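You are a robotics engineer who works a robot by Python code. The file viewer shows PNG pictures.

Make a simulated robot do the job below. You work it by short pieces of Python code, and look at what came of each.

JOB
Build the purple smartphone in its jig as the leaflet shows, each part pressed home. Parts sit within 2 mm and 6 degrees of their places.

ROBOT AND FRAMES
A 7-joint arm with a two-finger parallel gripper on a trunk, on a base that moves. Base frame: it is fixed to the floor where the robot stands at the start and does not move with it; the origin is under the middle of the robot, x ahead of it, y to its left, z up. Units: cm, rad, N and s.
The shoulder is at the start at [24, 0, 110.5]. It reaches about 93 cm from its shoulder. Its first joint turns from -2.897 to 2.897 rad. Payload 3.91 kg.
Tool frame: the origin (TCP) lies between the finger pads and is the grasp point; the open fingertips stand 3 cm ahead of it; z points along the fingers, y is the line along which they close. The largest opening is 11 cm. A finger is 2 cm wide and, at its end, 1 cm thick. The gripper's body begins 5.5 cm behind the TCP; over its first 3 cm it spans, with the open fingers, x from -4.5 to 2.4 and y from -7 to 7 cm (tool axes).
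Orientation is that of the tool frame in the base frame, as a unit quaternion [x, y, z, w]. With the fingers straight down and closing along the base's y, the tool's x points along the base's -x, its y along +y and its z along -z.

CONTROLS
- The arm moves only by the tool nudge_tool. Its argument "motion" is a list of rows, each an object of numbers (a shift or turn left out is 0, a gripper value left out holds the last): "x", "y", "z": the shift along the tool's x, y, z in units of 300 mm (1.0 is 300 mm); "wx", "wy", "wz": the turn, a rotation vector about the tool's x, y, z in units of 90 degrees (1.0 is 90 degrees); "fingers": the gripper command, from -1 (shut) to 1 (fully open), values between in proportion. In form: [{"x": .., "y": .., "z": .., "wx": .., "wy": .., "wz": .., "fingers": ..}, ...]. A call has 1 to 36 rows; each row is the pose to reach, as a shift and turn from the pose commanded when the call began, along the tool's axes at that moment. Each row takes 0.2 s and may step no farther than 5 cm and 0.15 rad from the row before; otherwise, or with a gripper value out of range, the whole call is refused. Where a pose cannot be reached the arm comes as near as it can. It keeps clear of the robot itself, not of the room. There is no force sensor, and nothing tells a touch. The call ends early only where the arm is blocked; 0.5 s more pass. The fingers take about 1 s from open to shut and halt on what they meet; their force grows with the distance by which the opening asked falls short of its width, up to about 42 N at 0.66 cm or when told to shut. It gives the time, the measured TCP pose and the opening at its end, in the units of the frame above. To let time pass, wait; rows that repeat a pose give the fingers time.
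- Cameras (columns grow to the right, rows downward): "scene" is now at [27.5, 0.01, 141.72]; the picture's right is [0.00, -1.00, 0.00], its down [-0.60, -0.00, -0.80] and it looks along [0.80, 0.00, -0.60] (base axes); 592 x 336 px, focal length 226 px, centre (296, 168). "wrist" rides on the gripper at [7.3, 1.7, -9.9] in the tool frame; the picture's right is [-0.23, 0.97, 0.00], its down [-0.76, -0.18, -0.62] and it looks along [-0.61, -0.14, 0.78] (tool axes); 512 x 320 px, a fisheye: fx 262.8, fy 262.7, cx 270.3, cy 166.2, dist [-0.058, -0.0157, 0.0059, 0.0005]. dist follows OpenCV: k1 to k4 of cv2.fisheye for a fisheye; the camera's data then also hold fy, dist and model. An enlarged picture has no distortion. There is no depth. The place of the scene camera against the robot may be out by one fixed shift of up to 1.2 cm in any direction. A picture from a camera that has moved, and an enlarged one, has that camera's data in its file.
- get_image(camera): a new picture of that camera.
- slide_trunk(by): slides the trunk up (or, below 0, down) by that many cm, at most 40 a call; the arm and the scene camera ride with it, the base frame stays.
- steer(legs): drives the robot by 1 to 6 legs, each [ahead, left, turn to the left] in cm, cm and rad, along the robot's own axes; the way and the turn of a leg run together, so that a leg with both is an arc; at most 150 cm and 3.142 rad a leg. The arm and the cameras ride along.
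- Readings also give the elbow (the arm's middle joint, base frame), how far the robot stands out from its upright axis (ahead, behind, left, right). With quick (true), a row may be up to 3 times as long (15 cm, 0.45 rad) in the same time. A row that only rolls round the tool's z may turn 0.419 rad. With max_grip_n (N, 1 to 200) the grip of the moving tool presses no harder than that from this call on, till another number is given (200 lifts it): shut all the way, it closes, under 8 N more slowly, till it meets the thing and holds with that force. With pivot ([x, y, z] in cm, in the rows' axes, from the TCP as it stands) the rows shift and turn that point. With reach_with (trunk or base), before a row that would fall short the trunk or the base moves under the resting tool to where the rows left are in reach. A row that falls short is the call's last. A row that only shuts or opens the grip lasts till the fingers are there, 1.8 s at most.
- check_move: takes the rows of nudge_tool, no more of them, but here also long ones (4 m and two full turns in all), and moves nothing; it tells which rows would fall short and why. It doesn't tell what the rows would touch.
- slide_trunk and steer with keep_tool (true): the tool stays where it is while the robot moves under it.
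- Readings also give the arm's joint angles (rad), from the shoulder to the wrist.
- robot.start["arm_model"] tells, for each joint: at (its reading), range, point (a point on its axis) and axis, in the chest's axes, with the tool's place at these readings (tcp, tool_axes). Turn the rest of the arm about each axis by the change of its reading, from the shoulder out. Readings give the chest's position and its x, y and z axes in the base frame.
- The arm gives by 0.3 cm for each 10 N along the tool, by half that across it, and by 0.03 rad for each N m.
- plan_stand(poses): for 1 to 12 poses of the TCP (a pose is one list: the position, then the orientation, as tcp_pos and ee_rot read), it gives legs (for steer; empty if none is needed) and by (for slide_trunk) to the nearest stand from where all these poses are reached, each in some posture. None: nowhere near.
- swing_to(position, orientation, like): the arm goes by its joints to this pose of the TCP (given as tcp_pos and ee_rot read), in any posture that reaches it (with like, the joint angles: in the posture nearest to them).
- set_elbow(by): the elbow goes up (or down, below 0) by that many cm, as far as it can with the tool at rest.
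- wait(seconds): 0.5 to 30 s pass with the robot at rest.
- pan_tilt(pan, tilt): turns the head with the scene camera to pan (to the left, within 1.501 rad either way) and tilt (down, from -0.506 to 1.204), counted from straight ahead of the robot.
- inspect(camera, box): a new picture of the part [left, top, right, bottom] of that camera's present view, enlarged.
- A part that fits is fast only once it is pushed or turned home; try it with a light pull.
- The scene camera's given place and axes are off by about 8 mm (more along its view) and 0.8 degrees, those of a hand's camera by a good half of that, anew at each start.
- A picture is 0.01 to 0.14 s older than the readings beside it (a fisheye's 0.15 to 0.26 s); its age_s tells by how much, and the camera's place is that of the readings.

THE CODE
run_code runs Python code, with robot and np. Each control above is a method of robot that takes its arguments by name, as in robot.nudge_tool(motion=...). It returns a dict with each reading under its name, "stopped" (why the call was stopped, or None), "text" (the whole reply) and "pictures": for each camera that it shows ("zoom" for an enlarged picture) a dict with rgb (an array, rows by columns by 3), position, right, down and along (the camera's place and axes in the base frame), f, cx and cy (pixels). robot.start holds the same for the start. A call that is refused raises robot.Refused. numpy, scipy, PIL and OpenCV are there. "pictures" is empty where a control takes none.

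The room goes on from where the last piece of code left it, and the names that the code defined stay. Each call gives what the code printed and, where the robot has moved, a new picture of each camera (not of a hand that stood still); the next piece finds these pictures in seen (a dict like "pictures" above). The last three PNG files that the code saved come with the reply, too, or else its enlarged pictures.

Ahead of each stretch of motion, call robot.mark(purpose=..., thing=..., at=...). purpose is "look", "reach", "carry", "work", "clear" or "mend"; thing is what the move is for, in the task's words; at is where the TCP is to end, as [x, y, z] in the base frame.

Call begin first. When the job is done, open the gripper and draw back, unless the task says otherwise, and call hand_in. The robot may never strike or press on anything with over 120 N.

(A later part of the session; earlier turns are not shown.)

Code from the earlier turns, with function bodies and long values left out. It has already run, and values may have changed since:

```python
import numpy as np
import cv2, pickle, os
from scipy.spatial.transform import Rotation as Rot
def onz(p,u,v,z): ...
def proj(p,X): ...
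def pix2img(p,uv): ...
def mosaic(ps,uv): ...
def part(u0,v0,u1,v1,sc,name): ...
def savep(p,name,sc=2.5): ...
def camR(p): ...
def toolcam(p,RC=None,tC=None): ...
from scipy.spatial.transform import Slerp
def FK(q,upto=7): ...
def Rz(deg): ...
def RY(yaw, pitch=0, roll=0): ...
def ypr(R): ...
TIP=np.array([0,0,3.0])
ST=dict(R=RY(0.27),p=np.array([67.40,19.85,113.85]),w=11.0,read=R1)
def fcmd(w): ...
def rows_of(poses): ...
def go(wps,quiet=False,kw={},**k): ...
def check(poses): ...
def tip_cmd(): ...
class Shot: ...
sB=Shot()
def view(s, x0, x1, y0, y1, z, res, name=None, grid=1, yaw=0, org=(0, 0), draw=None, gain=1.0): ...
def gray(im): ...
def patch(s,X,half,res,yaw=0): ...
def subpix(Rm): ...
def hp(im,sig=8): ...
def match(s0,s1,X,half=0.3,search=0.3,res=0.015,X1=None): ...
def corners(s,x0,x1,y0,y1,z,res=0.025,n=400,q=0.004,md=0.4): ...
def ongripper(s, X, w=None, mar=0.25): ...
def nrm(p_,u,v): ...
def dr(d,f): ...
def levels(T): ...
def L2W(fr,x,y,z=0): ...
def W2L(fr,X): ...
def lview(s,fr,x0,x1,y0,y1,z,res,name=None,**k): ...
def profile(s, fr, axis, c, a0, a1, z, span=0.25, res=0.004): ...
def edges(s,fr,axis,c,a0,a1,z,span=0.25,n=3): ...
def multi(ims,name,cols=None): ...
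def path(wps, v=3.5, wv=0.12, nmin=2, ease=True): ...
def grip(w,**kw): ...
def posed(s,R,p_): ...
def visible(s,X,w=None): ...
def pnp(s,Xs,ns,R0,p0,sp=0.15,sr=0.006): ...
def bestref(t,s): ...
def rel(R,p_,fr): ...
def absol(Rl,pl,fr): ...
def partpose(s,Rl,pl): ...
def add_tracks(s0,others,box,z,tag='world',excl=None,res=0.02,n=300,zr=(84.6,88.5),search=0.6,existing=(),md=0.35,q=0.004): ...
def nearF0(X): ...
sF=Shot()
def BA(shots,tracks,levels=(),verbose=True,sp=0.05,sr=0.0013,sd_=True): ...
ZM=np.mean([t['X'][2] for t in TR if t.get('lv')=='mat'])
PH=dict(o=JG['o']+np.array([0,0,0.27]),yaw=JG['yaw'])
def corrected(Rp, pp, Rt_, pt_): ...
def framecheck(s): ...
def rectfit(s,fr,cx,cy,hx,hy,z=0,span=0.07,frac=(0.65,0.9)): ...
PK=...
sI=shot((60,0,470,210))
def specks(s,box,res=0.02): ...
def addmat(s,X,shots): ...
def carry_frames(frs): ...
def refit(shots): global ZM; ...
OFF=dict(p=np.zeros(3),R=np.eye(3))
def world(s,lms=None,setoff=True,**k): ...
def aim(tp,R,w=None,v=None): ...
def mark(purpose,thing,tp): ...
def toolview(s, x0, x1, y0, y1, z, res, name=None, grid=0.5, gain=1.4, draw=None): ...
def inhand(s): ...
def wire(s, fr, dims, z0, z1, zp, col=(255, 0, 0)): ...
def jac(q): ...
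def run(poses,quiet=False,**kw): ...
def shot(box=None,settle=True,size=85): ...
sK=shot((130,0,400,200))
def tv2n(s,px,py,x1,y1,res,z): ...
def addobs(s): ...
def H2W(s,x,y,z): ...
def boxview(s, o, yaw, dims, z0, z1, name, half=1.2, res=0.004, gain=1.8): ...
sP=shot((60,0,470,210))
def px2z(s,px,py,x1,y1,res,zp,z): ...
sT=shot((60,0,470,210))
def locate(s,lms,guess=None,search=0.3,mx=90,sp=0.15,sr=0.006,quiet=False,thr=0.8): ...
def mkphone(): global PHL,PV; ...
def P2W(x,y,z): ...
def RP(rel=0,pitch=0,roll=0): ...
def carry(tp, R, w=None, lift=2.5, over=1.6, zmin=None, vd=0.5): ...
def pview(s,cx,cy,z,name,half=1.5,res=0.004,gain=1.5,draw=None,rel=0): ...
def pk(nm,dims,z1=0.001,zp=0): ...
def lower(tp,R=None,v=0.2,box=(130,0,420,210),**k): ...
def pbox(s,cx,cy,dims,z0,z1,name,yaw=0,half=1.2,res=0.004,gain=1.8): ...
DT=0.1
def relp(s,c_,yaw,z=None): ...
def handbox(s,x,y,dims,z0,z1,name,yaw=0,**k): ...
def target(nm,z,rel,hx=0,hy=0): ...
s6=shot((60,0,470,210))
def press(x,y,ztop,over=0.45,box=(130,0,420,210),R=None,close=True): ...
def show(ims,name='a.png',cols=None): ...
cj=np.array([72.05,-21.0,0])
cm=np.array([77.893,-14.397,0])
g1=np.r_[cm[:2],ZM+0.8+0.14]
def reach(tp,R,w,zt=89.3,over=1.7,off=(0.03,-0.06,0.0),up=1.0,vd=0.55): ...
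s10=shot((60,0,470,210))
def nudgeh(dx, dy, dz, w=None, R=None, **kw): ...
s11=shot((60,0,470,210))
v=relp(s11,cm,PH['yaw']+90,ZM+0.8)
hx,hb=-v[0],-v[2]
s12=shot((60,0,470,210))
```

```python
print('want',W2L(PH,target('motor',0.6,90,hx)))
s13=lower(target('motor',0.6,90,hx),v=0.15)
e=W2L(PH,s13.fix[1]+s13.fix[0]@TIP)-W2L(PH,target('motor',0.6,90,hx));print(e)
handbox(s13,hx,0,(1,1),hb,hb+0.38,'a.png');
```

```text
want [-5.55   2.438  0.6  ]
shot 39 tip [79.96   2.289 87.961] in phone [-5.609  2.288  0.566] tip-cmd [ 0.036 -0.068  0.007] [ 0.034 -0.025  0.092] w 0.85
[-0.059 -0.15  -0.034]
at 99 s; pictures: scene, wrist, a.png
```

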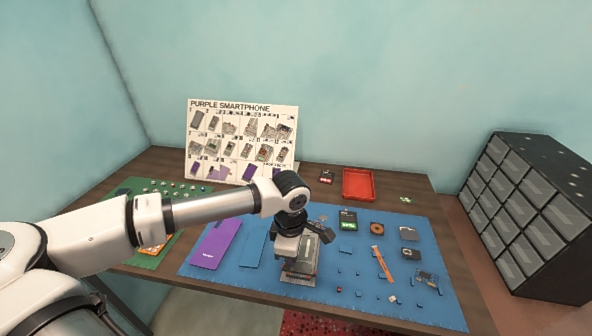

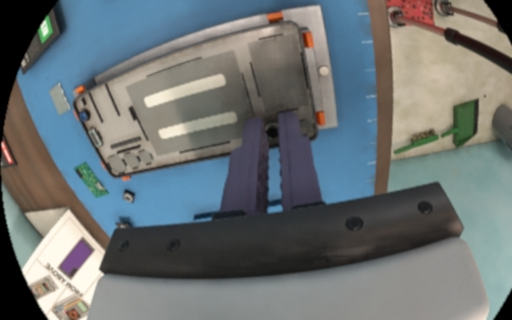

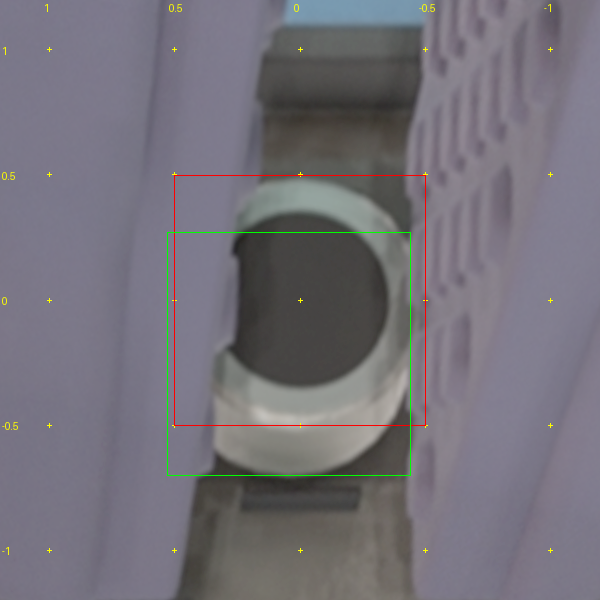

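```python
def err(s,tp): return W2L(PH,s.fix[1]+s.fix[0]@TIP)-W2L(PH,tp)
OFF['p']=np.array([0.05,-0.04,0.01])
tg=target('motor',0.46,90,hx)
go([(target('motor',0.56,90,hx)-OFF['p'],ST['R'],None,0.15),(tg-OFF['p'],ST['R'],None,0.1)],quiet=True)
s14=shot((130,0,420,210));world(s14,quiet=True);print(err(s14,tg))
handbox(s14,hx,0,(1,1),hb,hb+0.38,'a.png');
```

```text
shot 40 tip [80.064  2.441 87.86 ] in phone [-5.534  2.457  0.466] tip-cmd [ 0.069 -0.024  0.016] [ 0.037 -0.079  0.101] w 0.85
[0.016 0.019 0.006]
at 101 s; pictures: scene, wrist, a.png
```

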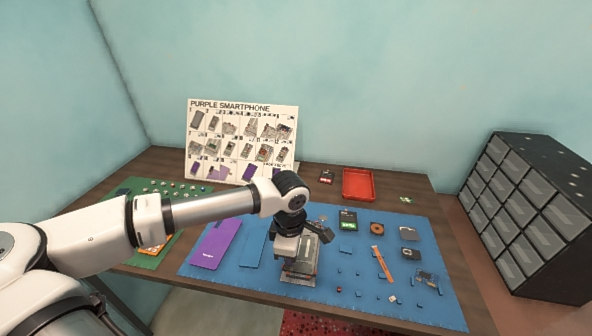

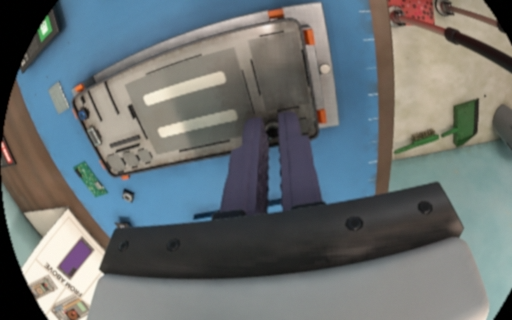

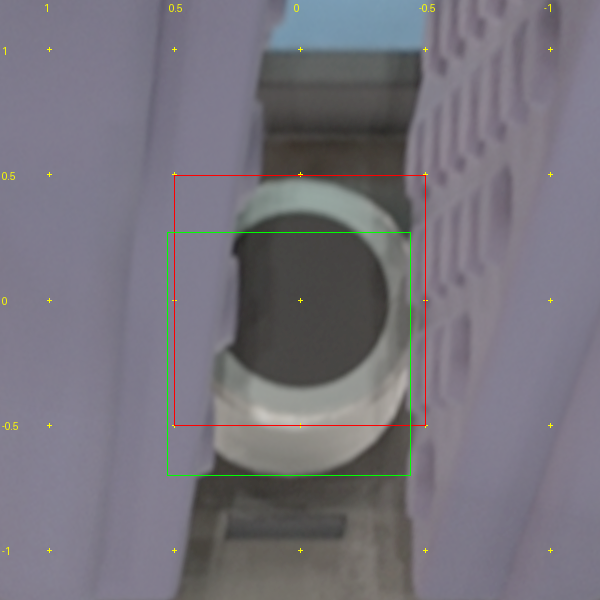

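```python
mark('work','vibration motor (press home)',P2W(*PK['motor'],0.45))
nudgeh(0,0,-0.12,1.45,quiet=True)
go([(tip_cmd()+[0,0,0.62],ST['R'],None,0.35)],quiet=True)
s15=shot((130,0,420,210));world(s15,quiet=True,setoff=False)
pbox(s15,*PK['motor'],(1,1),0.1,0.48,'t0.png',yaw=90)
OFF['p']=np.array([0.05,-0.04,0.03])
s16=press(-5.55,2.45,0.38)
show(['t0.png'])
```

```text
shot 41 tip [80.046  2.445 88.418] in phone [-5.553  2.458  1.023] tip-cmd [ 0.051 -0.02   0.073] [ 0.038 -0.046  0.095] w 1.43
shot 42 tip [80.011  2.398 87.82 ] in phone [-5.578  2.406  0.425] tip-cmd [ 0.014 -0.078  0.425] [-0.021  0.063  0.308] w 0.01
at 106 s; pictures: scene, wrist, a.png
```

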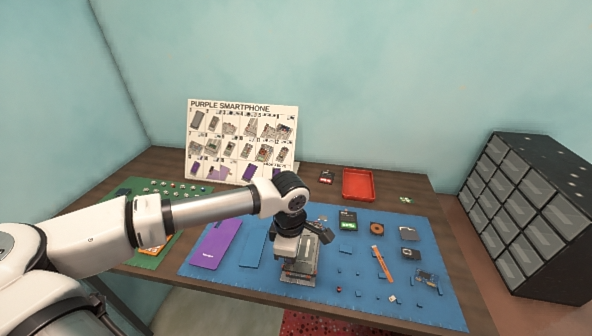

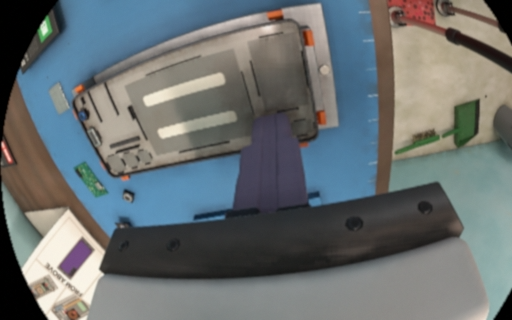

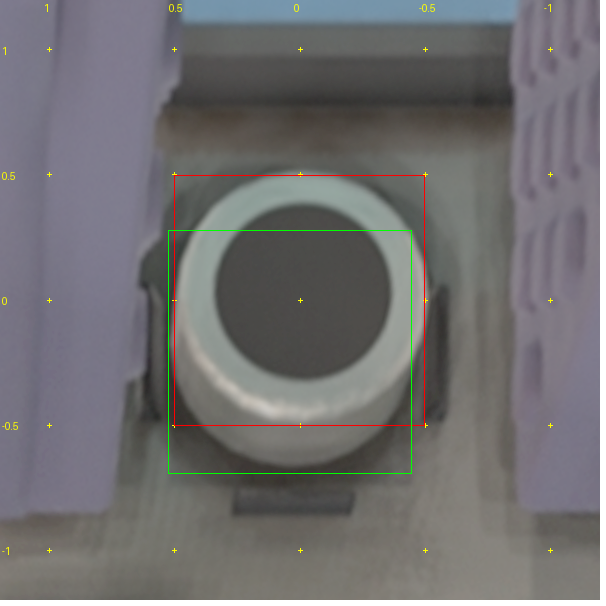

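```python
cj=cj+Rz(118)@np.array([-0.02,0.09,0]);yj=116.5
boxview(sP,cj,yj,(1.45,0.9),ZM,ZM+0.8,'t0.png',half=3.5,res=0.009);boxview(sT,cj,yj,(1.45,0.9),ZM,ZM+0.8,'t1.png',half=3.5,res=0.009)
show(['t0.png','t1.png'])
```

```text
at 106 s; pictures: a.png
```

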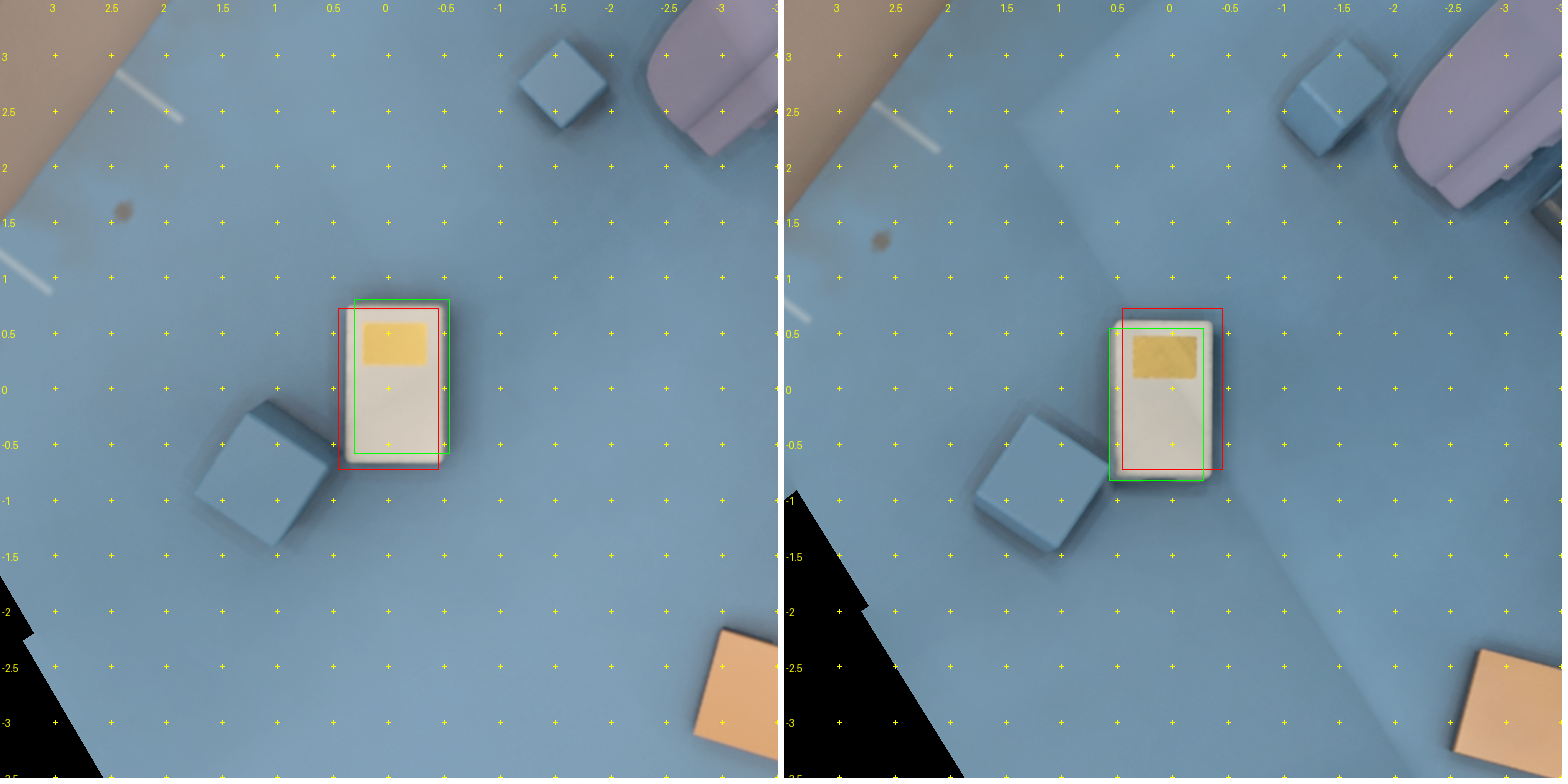

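```python
g1=np.r_[(cj+Rz(yj)@np.array([0.98,0,0]))[:2],ZM+0.22]
mark('reach','jack (white, gold contact)',g1)
go(reach(g1+[0,0,0.05],RY(yj),1.7,zt=89.4,over=2.0,off=(0.03,-0.04,-0.04)))
s17=shot((60,0,470,210));world(s17);v=relp(s17,cj,yj)
boxview(s17,cj,yj,(1.45,0.9),ZM,ZM+0.45,'a.png',half=1.8,res=0.005);
```

```text
t 109.5 cmd [ 71.513 -20.143  88.43 ] [116.5   0.   -0. ] | read-cmd [ 0.117 -0.017 -0.02 ] [-0.    -0.083  0.353] w 1.68 q [-0.508, 1.826, 1.73, 2.353, 1.499, 1.285, -0.7] stopped None
locate: n 9 of 12 inl 9 med 0.51 sd deg [0.063 0.052 0.025] cm [0.005 0.003 0.008] | shift [-0.022  0.079 -0.017] [-0.075  0.026 -0.091]
shot 43 tip [ 71.615 -20.095  85.453] in phone [ -9.644 -21.256  -1.942] tip-cmd [0.102 0.048 0.023] [-0.059 -0.115  0.276] w 1.68
tip rel part [ 1.027 -0.104  0.333] ypr [-0.059 -0.115  0.276]
at 110 s; pictures: scene, wrist, a.png
```

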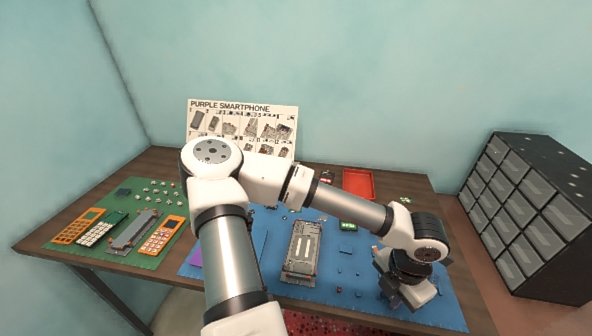

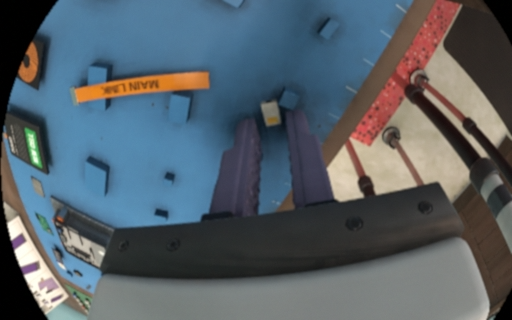

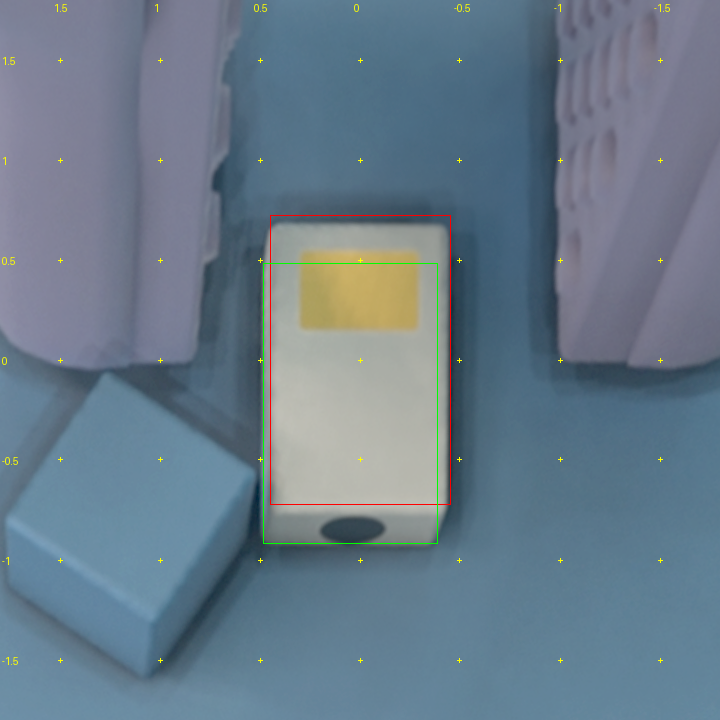

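```python
nudgeh(-0.08,0.07,-0.12,0,max_grip_n=6)
s18=shot((60,0,470,210));world(s18,quiet=True);v=relp(s18,cj,yj)
hx,hb=-v[0]-0.02,-v[2];handbox(s18,hx,0,(1.45,0.9),hb,hb+0.45,'t0.png')
assert 0.7<s18.read['width']<0.95
OFF.update(p=np.array([0.03,-0.05,0.0]),R=np.eye(3))
mark('carry','jack (white, gold contact)',target('jack',0.45,0,hx))
go(carry(target('jack',0.95,0,hx),RP(0),zmin=89.8,over=1.3))
s19=shot((60,0,470,210));world(s19)
handbox(s19,hx,0,(1.45,0.9),hb,hb+0.45,'t1.png');pview(s19,-6.6,2.6,0,'t2.png',half=1.8,res=0.006,draw=pk('jack',(1.45,.9)))
show(['t0.png','t1.png','t2.png']);print(hx,hb,err(s19,target('jack',0.95,0,hx)))
```

```text
t 111.8 cmd [ 71.486 -20.246  88.31 ] [116.5   0.   -0. ] | read-cmd [ 0.014 -0.034 -0.04 ] [-0.098 -0.084  0.353] w 0.88 q [-0.499, 1.822, 1.735, 2.351, 1.504, 1.283, -0.707] stopped None
shot 44 tip [ 71.493 -20.32   85.254] in phone [ -9.722 -21.501  -2.141] tip-cmd [ 0.007 -0.074 -0.055] [-0.091 -0.068  0.278] w 0.76
tip rel part [0.879 0.106 0.135] ypr [-0.091 -0.068  0.278]
t 117.8 cmd [79.34   3.022 91.345] [-10.721   0.     -0.   ] | read-cmd [-0.03  -0.012 -0.175] [0.28  0.114 0.01 ] w 0.87 q [-1.232, 1.672, 1.571, 2.311, 1.494, 1.504, 2.255] stopped None
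locate: n 21 of 22 inl 21 med 0.21 sd deg [0.034 0.05  0.015] cm [0.004 0.004 0.011] | shift [ 0.064 -0.046  0.087] [ 0.05  -0.044  0.021]
shot 45 tip [79.326  2.985 88.293] in phone [-6.36   2.855  0.898] tip-cmd [-0.013 -0.036 -0.052] [0.179 0.172 0.014] w 0.87
-0.8994130732980755 -0.13462563076778622 [-0.045  0.005 -0.052]
at 118 s; pictures: scene, wrist, a.png
```

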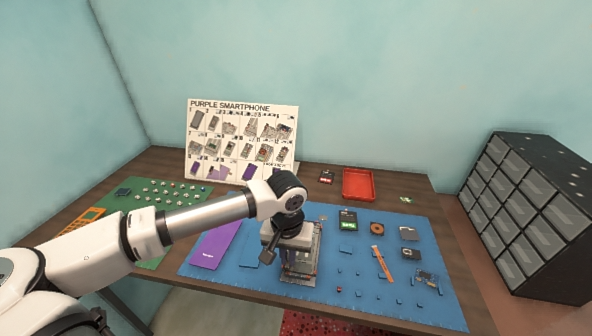

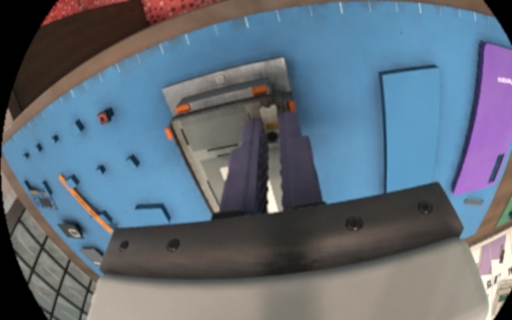

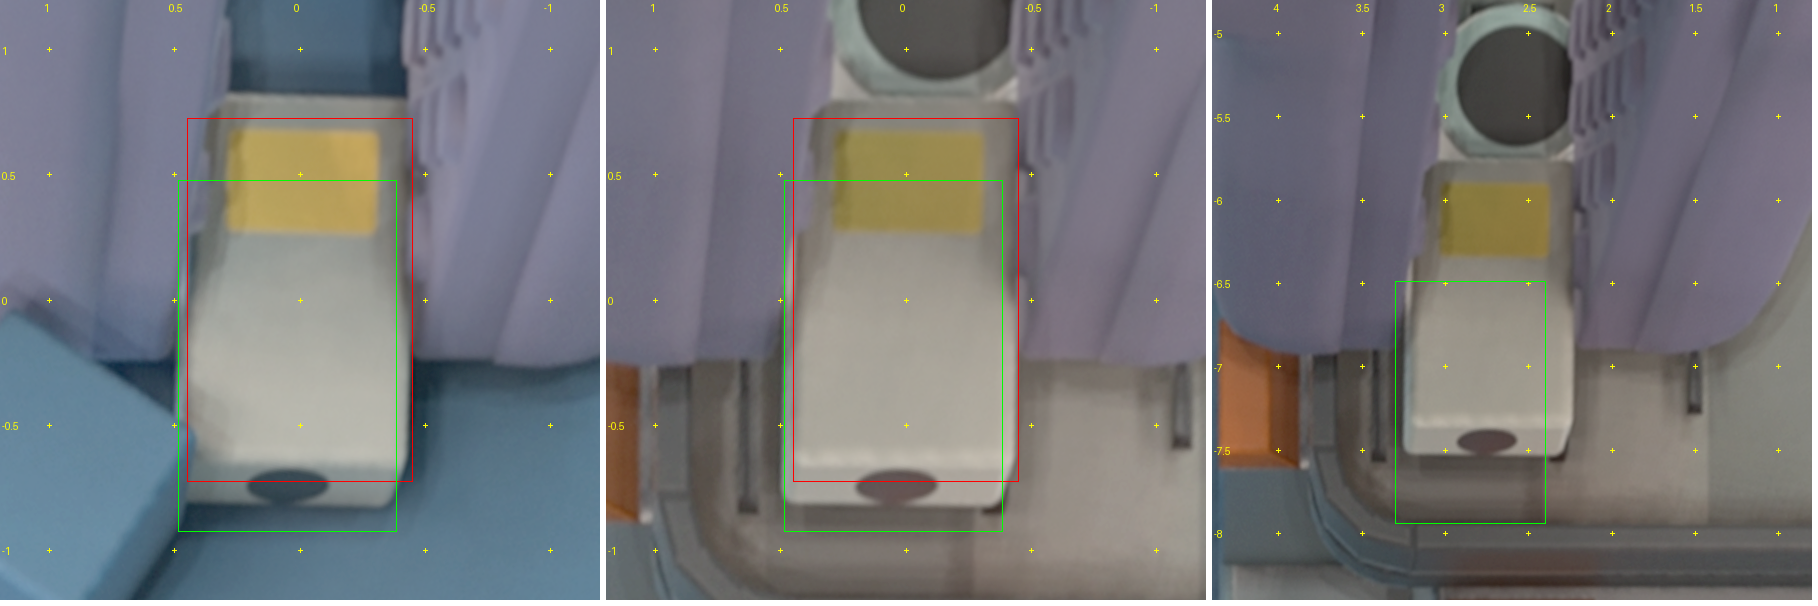

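```python
hx=-0.815;tg=target('jack',0.43,0,hx)
OFF['p']=np.array([0.0,-0.045,-0.02])
s20=lower(tg,v=0.18);print(err(s20,tg))
pview(s20,-6.9,2.8,0.3,'a.png',half=1.5,res=0.004,draw=pk('jack',(1.45,.9),0.3,0.3));
```

```text
shot 46 tip [79.322  2.986 87.828] in phone [-6.365  2.856  0.433] tip-cmd [ 0.036 -0.046 -0.017] [0.159 0.105 0.025] w 0.87
[0.035 0.006 0.003]
at 120 s; pictures: scene, wrist, a.png
```

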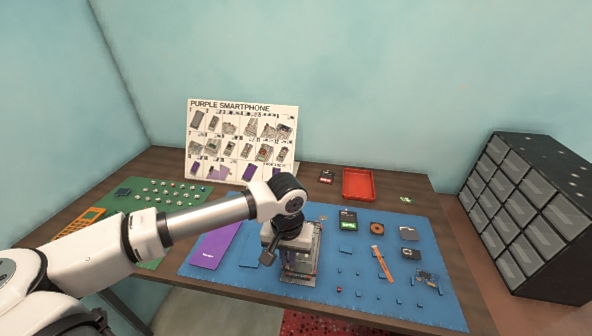

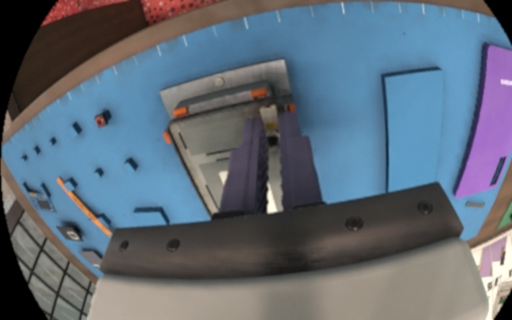

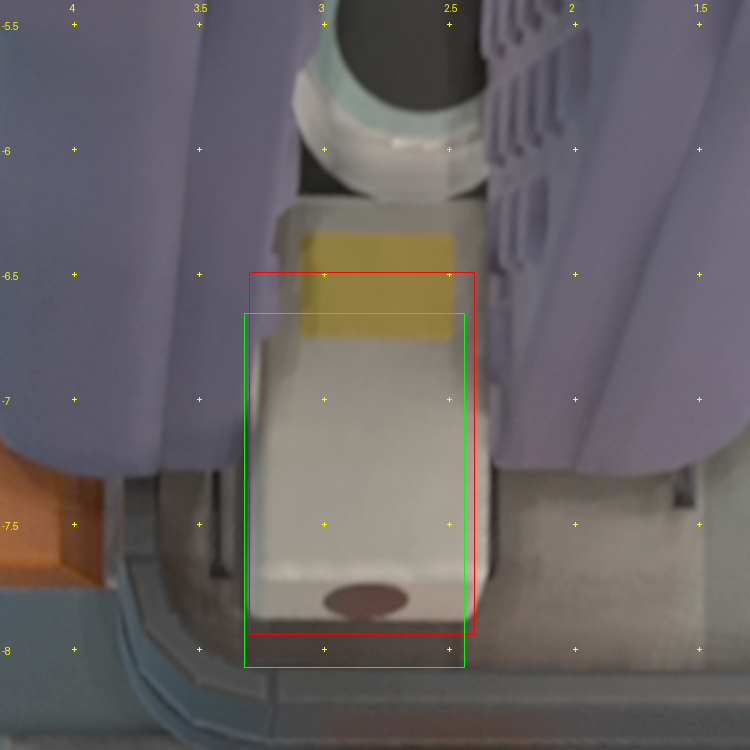

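```python
nudgeh(-0.045,0,-0.02,1.4,quiet=True)
mark('work','jack (press home)',P2W(-7.1,2.85,0.52))
go([(tip_cmd()+[0,0,0.75],ST['R'],None,0.35)],quiet=True)
s21=shot((130,0,420,210));world(s21,quiet=True,setoff=False)
pbox(s21,*PK['jack'],(1.45,0.9),0.25,0.7,'a.png');
```

```text
shot 47 tip [79.248  3.009 88.558] in phone [-6.442  2.863  1.163] tip-cmd [ 0.005 -0.032 -0.017] [ 0.195  0.117 -0.048] w 1.35
at 122 s; pictures: scene, wrist, a.png
```

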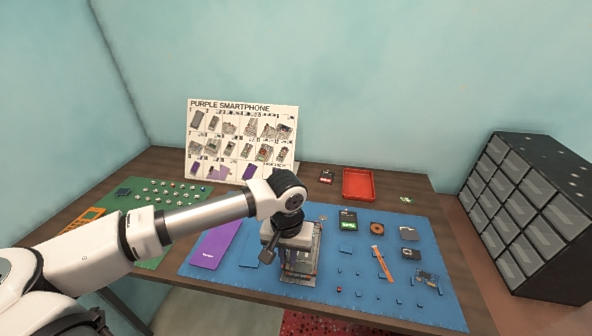

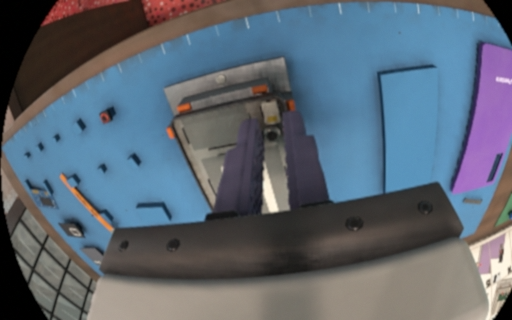

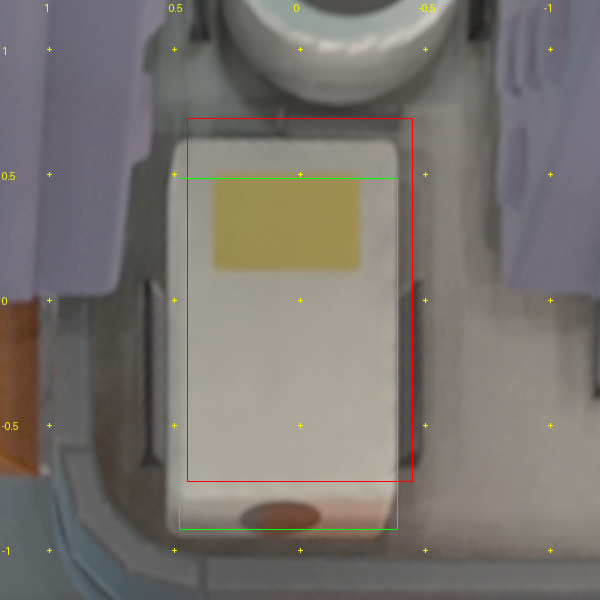

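```python
OFF['p']=np.array([0.02,-0.04,0.0])
s22=press(-7.15,2.85,0.45)
cr=np.array([73.9,-9.15,0]);cw=np.array([96.6,4.35,0]);cg=np.array([99.3,15.25,0])
boxview(sI,cr,-13,(1,1),ZM+0.8,ZM+1.2,'t0.png');boxview(s19,cr,-13,(1,1),ZM+0.8,ZM+1.2,'t1.png');boxview(s10,cr,-13,(1,1),ZM+0.8,ZM+1.2,'t2.png')
boxview(sB,cw,40,(1.2,1.2),ZM,ZM+0.45,'t3.png',half=1.5,res=0.005);boxview(s6,cw,40,(1.2,1.2),ZM,ZM+0.45,'t4.png',half=1.5,res=0.005);boxview(sB,cg,20,(1.5,1.5),ZM,ZM+0.5,'t5.png',half=1.5,res=0.005)
show(['t%d.png'%k for k in range(6)],cols=3)
```

```text
shot 48 tip [78.493  3.128 87.862] in phone [-7.206  2.84   0.467] tip-cmd [-0.037 -0.039  0.367] [ 0.121 -0.007  0.142] w 0.02
at 126 s; pictures: scene, wrist, a.png
```

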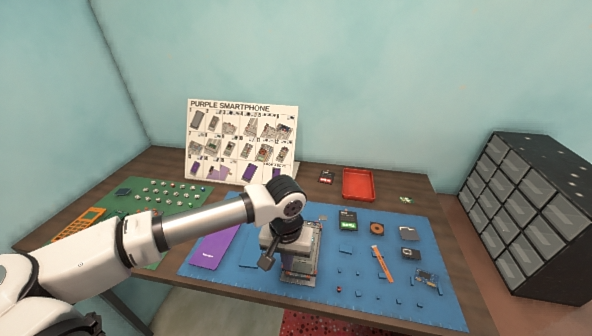

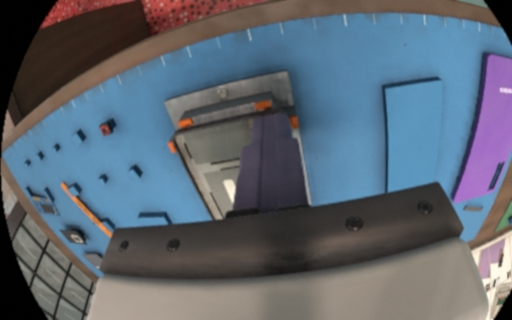

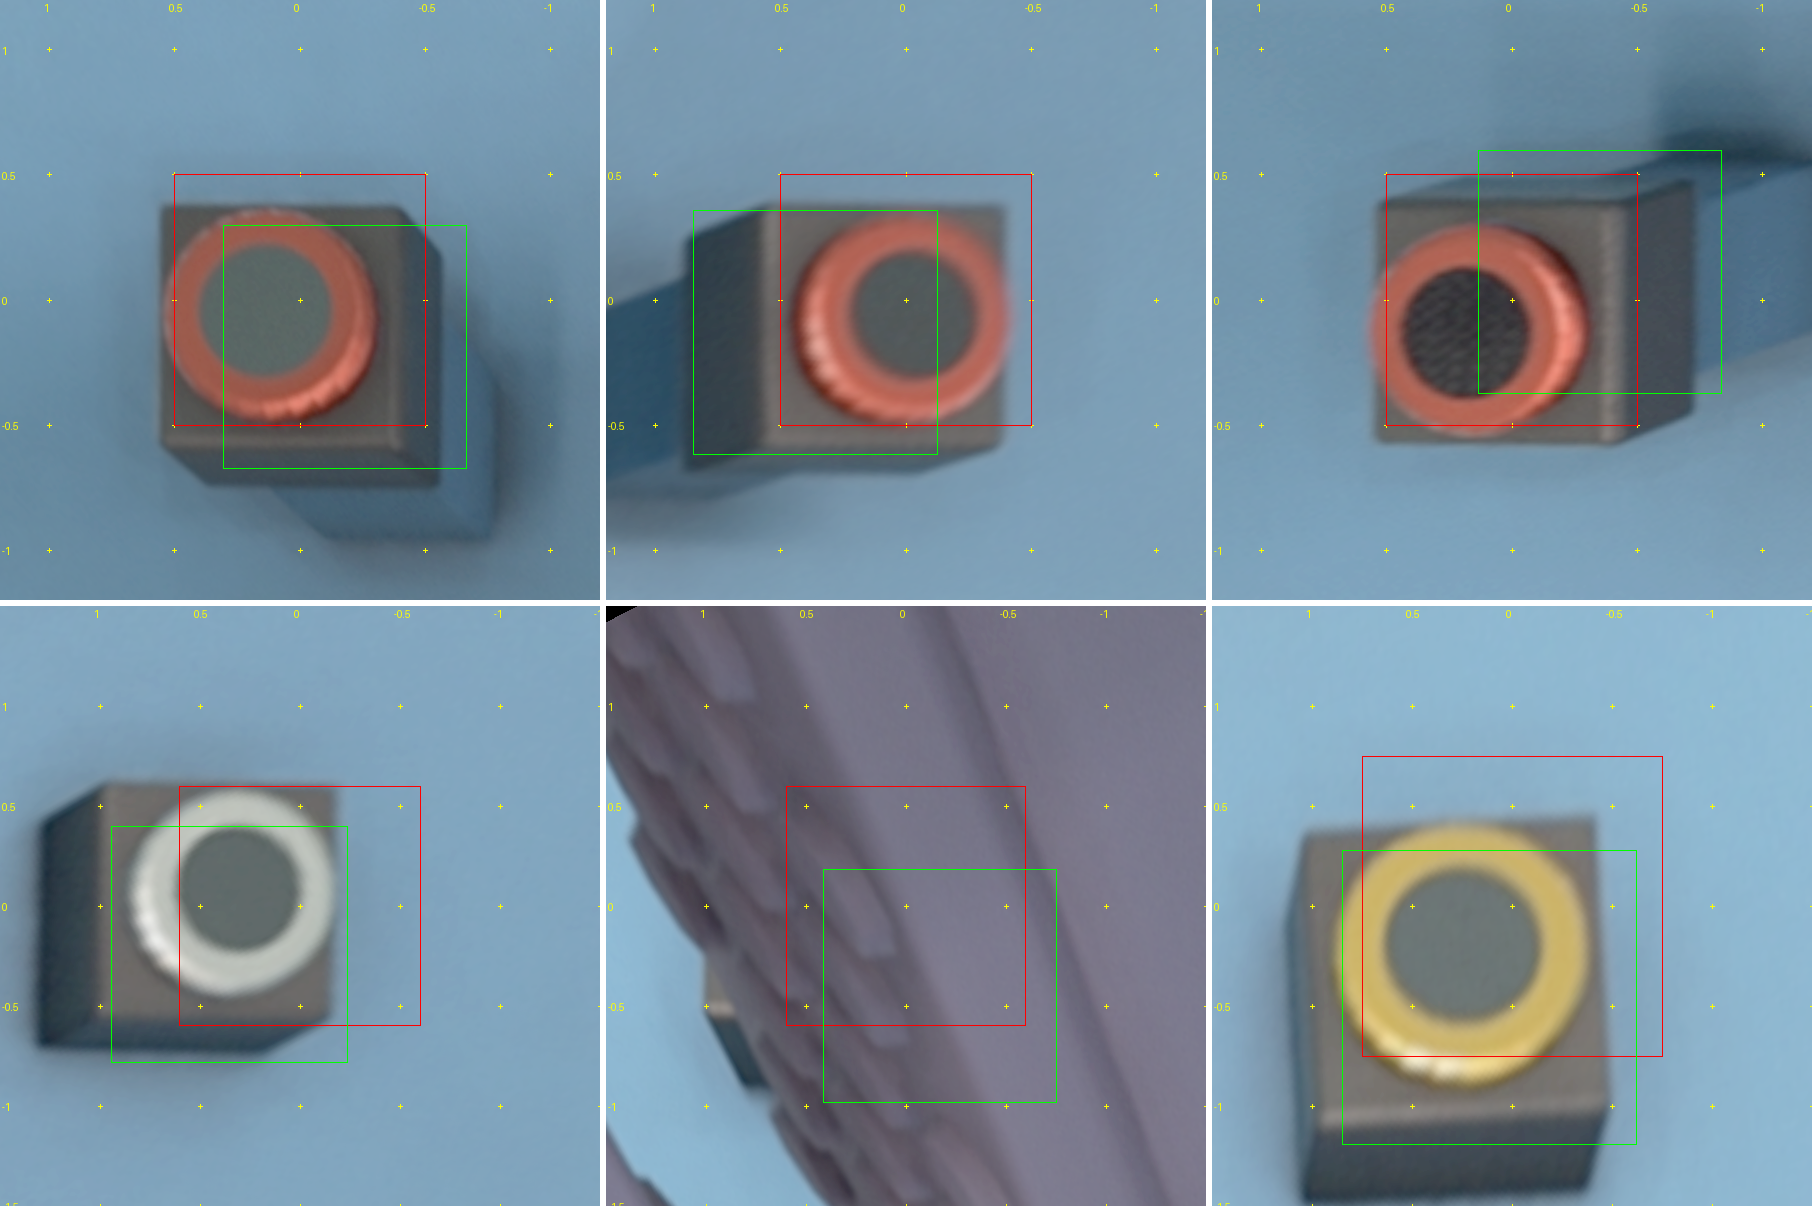

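```python
cr=cr+Rz(-13)@np.array([-0.095,0.07,0]);yr=-13.2
cw=cw+Rz(40)@np.array([0.02,0.41,0]);yw=39.6
cg=cg+Rz(20)@np.array([-0.32,0.27,0]);yg=23
g1=np.r_[cr[:2],ZM+0.8+0.2]
mark('reach','rear camera (red ring)',g1)
go(reach(g1,RY(yr),1.8,zt=89.4,over=1.9,off=(0.03,-0.04,-0.03)))
s23=shot((60,0,470,210));world(s23);v=relp(s23,cr,yr,ZM+0.8)
boxview(s23,cr,yr,(1,1),ZM+0.8,ZM+1.18,'t0.png');pbox(s23,*PK['jack'],(1.45,0.9),0,0.4,'t1.png');pbox(s23,*PK['motor'],(1,1),0,0.38,'t2.png')
show(['t0.png','t1.png','t2.png'])
```

```text
t 128.3 cmd [73.793 -9.02  89.15 ] [-13.2   0.   -0. ] | read-cmd [ 0.117 -0.07   0.01 ] [-0.012 -0.013  0.114] w 1.82 q [-0.915, 1.677, 1.635, 2.447, 1.552, 1.445, 1.85] stopped None
locate: n 24 of 32 inl 24 med 0.23 sd deg [0.021 0.055 0.012] cm [0.003 0.003 0.004] | shift [-0.066  0.014 -0.038] [-0.057  0.029 -0.004]
shot 49 tip [73.779 -9.063 86.117] in phone [ -9.569 -10.015  -1.278] tip-cmd [-0.014 -0.042 -0.032] [ 0.002 -0.029  0.103] w 1.82
tip rel part [-0.042 -0.012  0.198] ypr [ 0.002 -0.029  0.103]
at 129 s; pictures: scene, wrist, a.png
```

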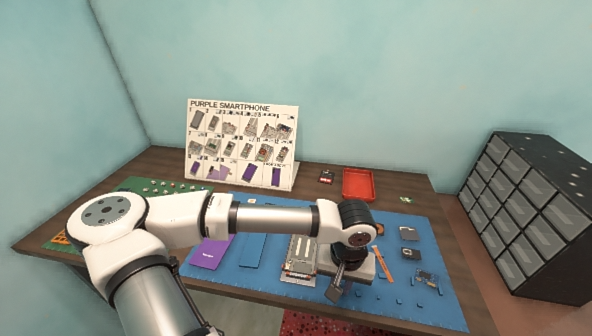

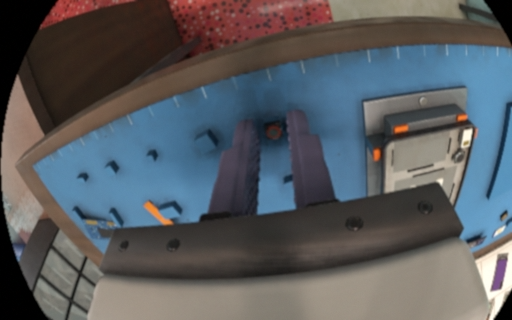

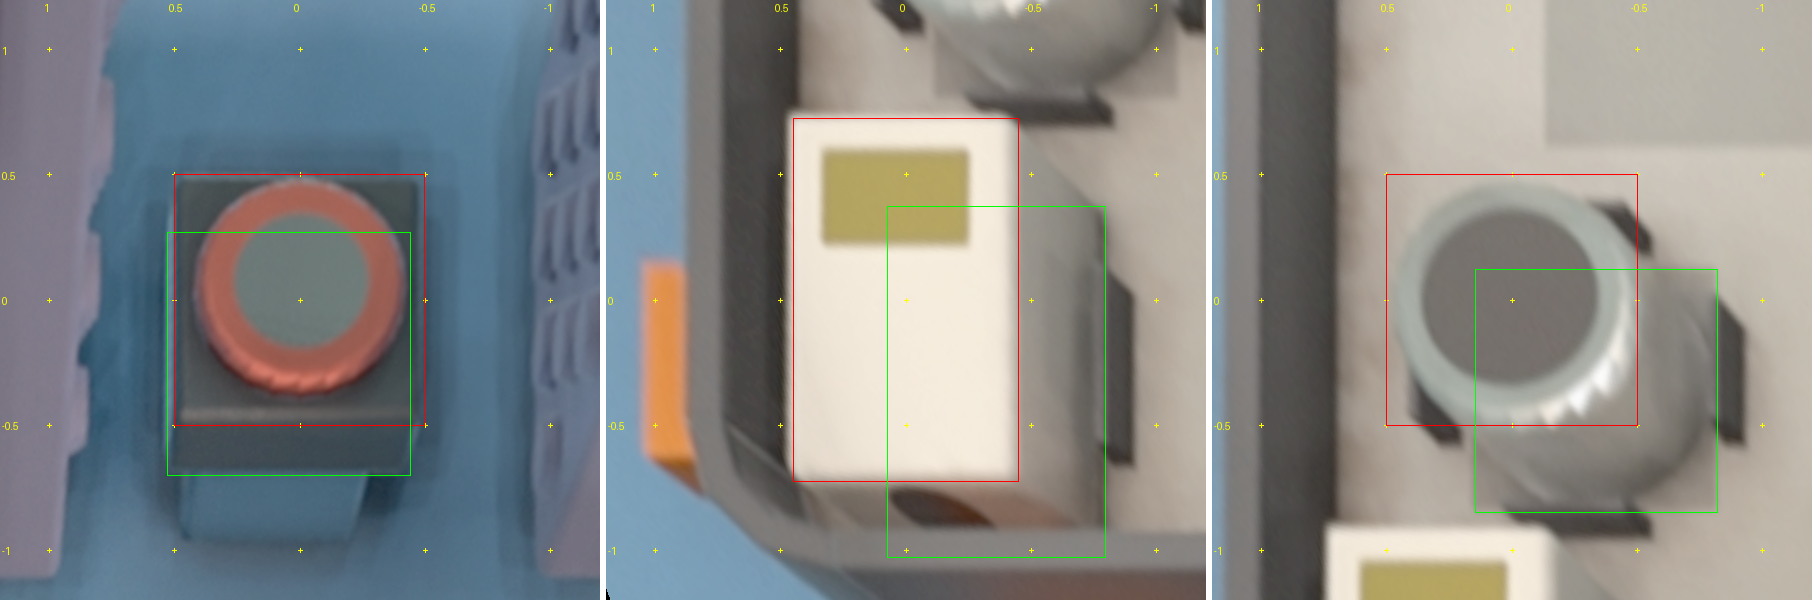

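```python
MOFF=np.array([0.025,-0.05,0.0])
def pick_carry(thing,c_,yaw,zb,dims,nm,rel,hover=0.75,wr=(0.25,0.05),force=6,zmin=89.8,adj=None,box=(60,0,470,210)):
    global hx,hb
    if adj is None: grip(0,max_grip_n=force,quiet=True)
    else: nudgeh(*adj,0,max_grip_n=force,quiet=True)
    s=shot(box);world(s,quiet=True);v=relp(s,c_,yaw,zb);hx,hb=-v[0],-v[2]
    handbox(s,hx,0,dims[:2],hb,hb+dims[2],'t0.png',half=max(1.2,max(dims[:2])/2+0.4),res=max(1.2,max(dims[:2])/2+0.4)/300)
    if not dims[1]-wr[0]<s.read['width']<dims[1]+wr[1]:
        show(['t0.png']);raise RuntimeError('width %s'%s.read['width'])
    OFF.update(p=MOFF.copy(),R=np.eye(3));tg=target(nm,hover-hb,rel,hx)
    mark('carry',thing,target(nm,0.4,rel,hx))
    go(carry(tg,RP(rel),zmin=zmin,over=1.3),quiet=True)
    s=shot(box);world(s);print('hx,hb',hx,hb,'err',err(s,tg))
    handbox(s,hx,0,dims[:2],hb,hb+dims[2],'t1.png',half=max(1.2,max(dims[:2])/2+0.4),res=max(1.2,max(dims[:2])/2+0.4)/300)
    show(['t0.png','t1.png']);return s
s24=pick_carry('rear camera (red ring)',cr,yr,ZM+0.8,(1,1,0.38),'red',0)
```

```text
shot 50 tip [73.781 -9.06  86.121] in phone [ -9.568 -10.012  -1.273] tip-cmd [-0.012 -0.04  -0.028] [ 0.007 -0.03   0.111] w 0.9
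tip rel part [-0.041 -0.009  0.202] ypr [ 0.007 -0.03   0.111]
locate: n 21 of 27 inl 21 med 0.38 sd deg [0.031 0.042 0.015] cm [0.003 0.003 0.005] | shift [ 0.055 -0.007 -0.062] [-0.06   0.065  0.015]
shot 51 tip [89.396  0.861 88.357] in phone [3.928 2.642 0.962] tip-cmd [ 0.057 -0.065  0.011] [ 0.208 -0.066  0.107] w 0.96
hx,hb 0.040838773711824136 -0.20177977778375578 err [ 0.034 -0.008  0.011]
at 135 s; pictures: scene, wrist, a.png
```

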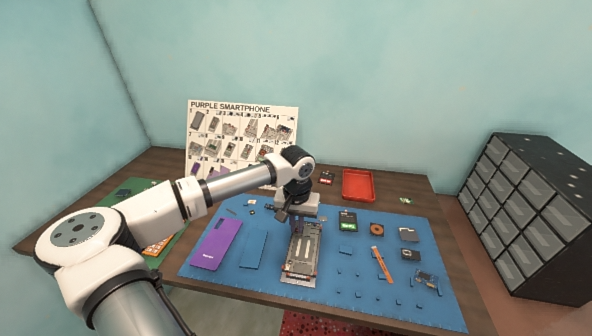

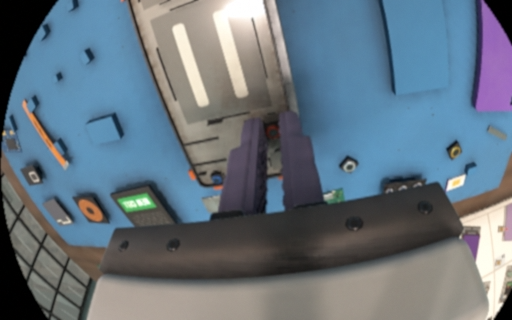

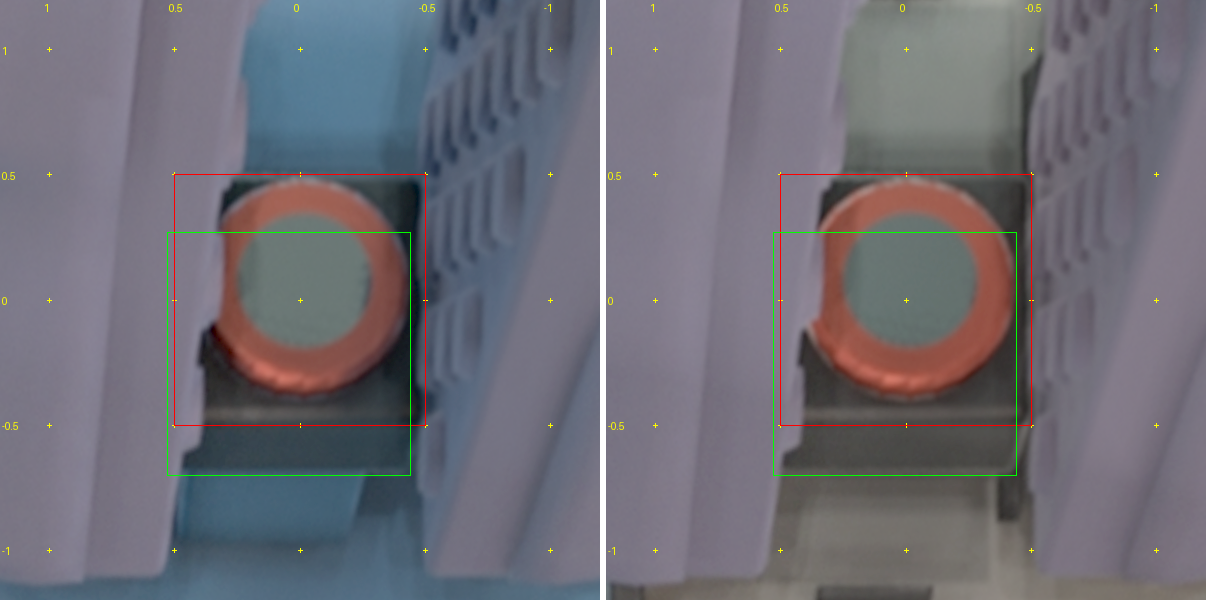

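```python
def seat(thing,nm,rel,dims,ztop,ztip=0.40,tol=0.06,over=0.52):
    OFF['p']=0.5*OFF['p']+0.5*MOFF
    tg=target(nm,ztip,rel,hx);s=lower(tg,v=0.18);e=err(s,tg);print('err',e)
    if np.abs(e[:2]).max()>tol or e[2]>0.1: raise RuntimeError('off')
    mark('work',thing+' (press home)',P2W(*PK[nm],ztop+0.07))
    grip(dims[1]+0.45,quiet=True)
    go([(tip_cmd()+[0,0,ztop+hb+0.36],ST['R'],None,0.35)],quiet=True)
    s=shot((130,0,420,210));world(s,quiet=True,setoff=False)
    pbox(s,*PK[nm],dims[:2],ztip+hb,ztip+hb+dims[2],'a.png',yaw=rel)
    OFF['p']=MOFF.copy()
    return press(*PK[nm],ztop,over=over)
s25=seat('rear camera (red ring)','red',0,(1,1,0.38),0.5)
```

```text
shot 52 tip [89.361  0.84  87.811] in phone [3.898 2.614 0.416] tip-cmd [ 0.039 -0.093  0.021] [ 0.199 -0.076  0.106] w 0.96
err [ 0.004 -0.036  0.016]
shot 53 tip [89.347  0.948 88.49 ] in phone [3.865 2.717 1.095] tip-cmd [0.025 0.014 0.042] [ 0.201 -0.073  0.105] w 1.43
shot 54 tip [89.344  0.815 87.986] in phone [3.886 2.587 0.591] tip-cmd [-0.035 -0.103  0.511] [ 0.168 -0.34   0.254] w 0.01
at 142 s; pictures: scene, wrist, a.png
```

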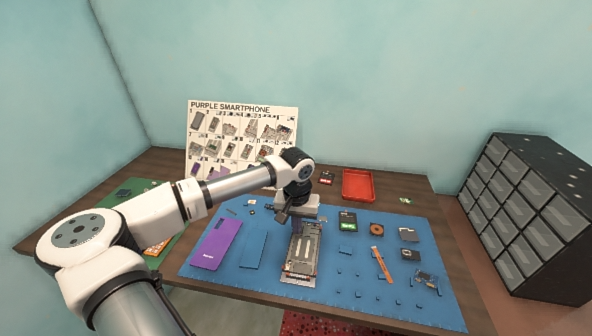

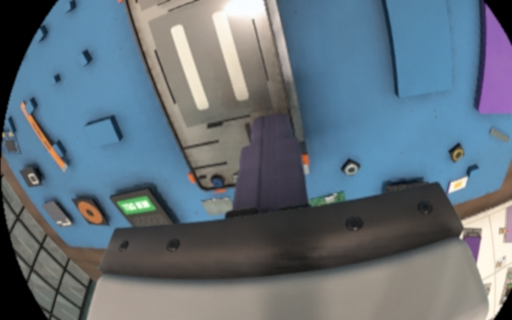

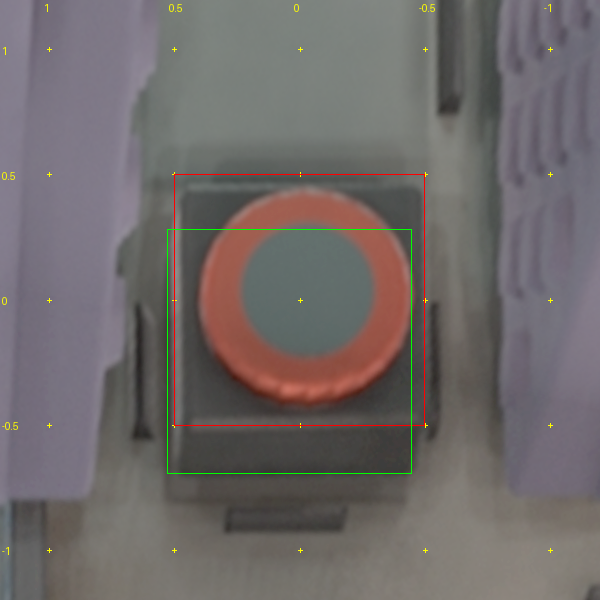

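```python
g1=np.r_[cw[:2],ZM+0.2]
mark('reach','rear camera (white ring)',g1)
go(reach(g1,RY(yw),2.0,zt=89.6,over=3.0,off=(0.03,-0.04,0.0),vd=0.75))
s26=shot((60,0,470,210));world(s26);v=relp(s26,cw,yw)
boxview(s26,cw,yw,(1.2,1.2),ZM,ZM+0.41,'a.png');
```

```text
t 145.4 cmd [96.322  4.717 88.32 ] [39.6  0.  -0. ] | read-cmd [-0.142  0.133  0.14 ] [-0.084 -0.039 -0.108] w 1.96 q [-0.934, 1.637, 1.676, 1.714, 1.522, 1.459, 1.682] stopped None
locate: n 17 of 23 inl 13 med 0.77 sd deg [0.036 0.061 0.023] cm [0.003 0.003 0.007] | shift [ 0.086 -0.07   0.097] [ 0.006 -0.034 -0.033]
shot 55 tip [96.269  4.723 85.338] in phone [ 9.963  7.714 -2.057] tip-cmd [-0.053  0.006  0.018] [-0.072  0.019 -0.093] w 1.96
tip rel part [-0.035  0.088  0.218] ypr [-0.072  0.019 -0.093]
at 146 s; pictures: scene, wrist, a.png
```

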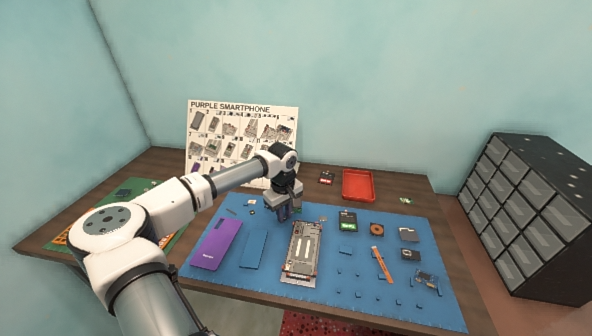

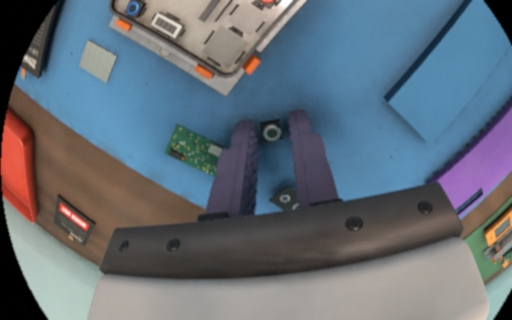

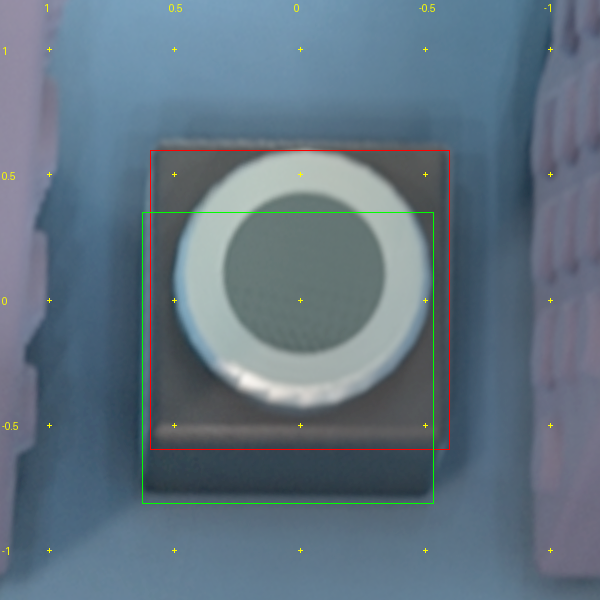

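```python
cw=cw+Rz(yw)@np.array([0.035,-0.005,0])
s27=pick_carry('rear camera (white ring)',cw,yw,ZM,(1.2,1.2,0.41),'white',0,hover=0.8,adj=(0,-0.05,0))
```

```text
shot 56 tip [96.275  4.614 85.295] in phone [ 9.989  7.608 -2.1  ] tip-cmd [-0.079 -0.065 -0.025] [-0.075  0.026 -0.052] w 1.16
tip rel part [-0.135  0.005  0.175] ypr [-0.075  0.026 -0.052]
locate: n 22 of 27 inl 22 med 0.37 sd deg [0.031 0.043 0.014] cm [0.003 0.003 0.005] | shift [ 0.023 -0.04  -0.036] [0.007 0.03  0.031]
shot 57 tip [90.577  0.632 88.482] in phone [5.131 2.636 1.087] tip-cmd [-0.031 -0.054  0.112] [ 0.254  0.349 -0.089] w 1.16
hx,hb 0.1345715768276656 -0.17524102475199754 err [-0.054 -0.014  0.112]
at 152 s; pictures: scene, wrist, a.png
```

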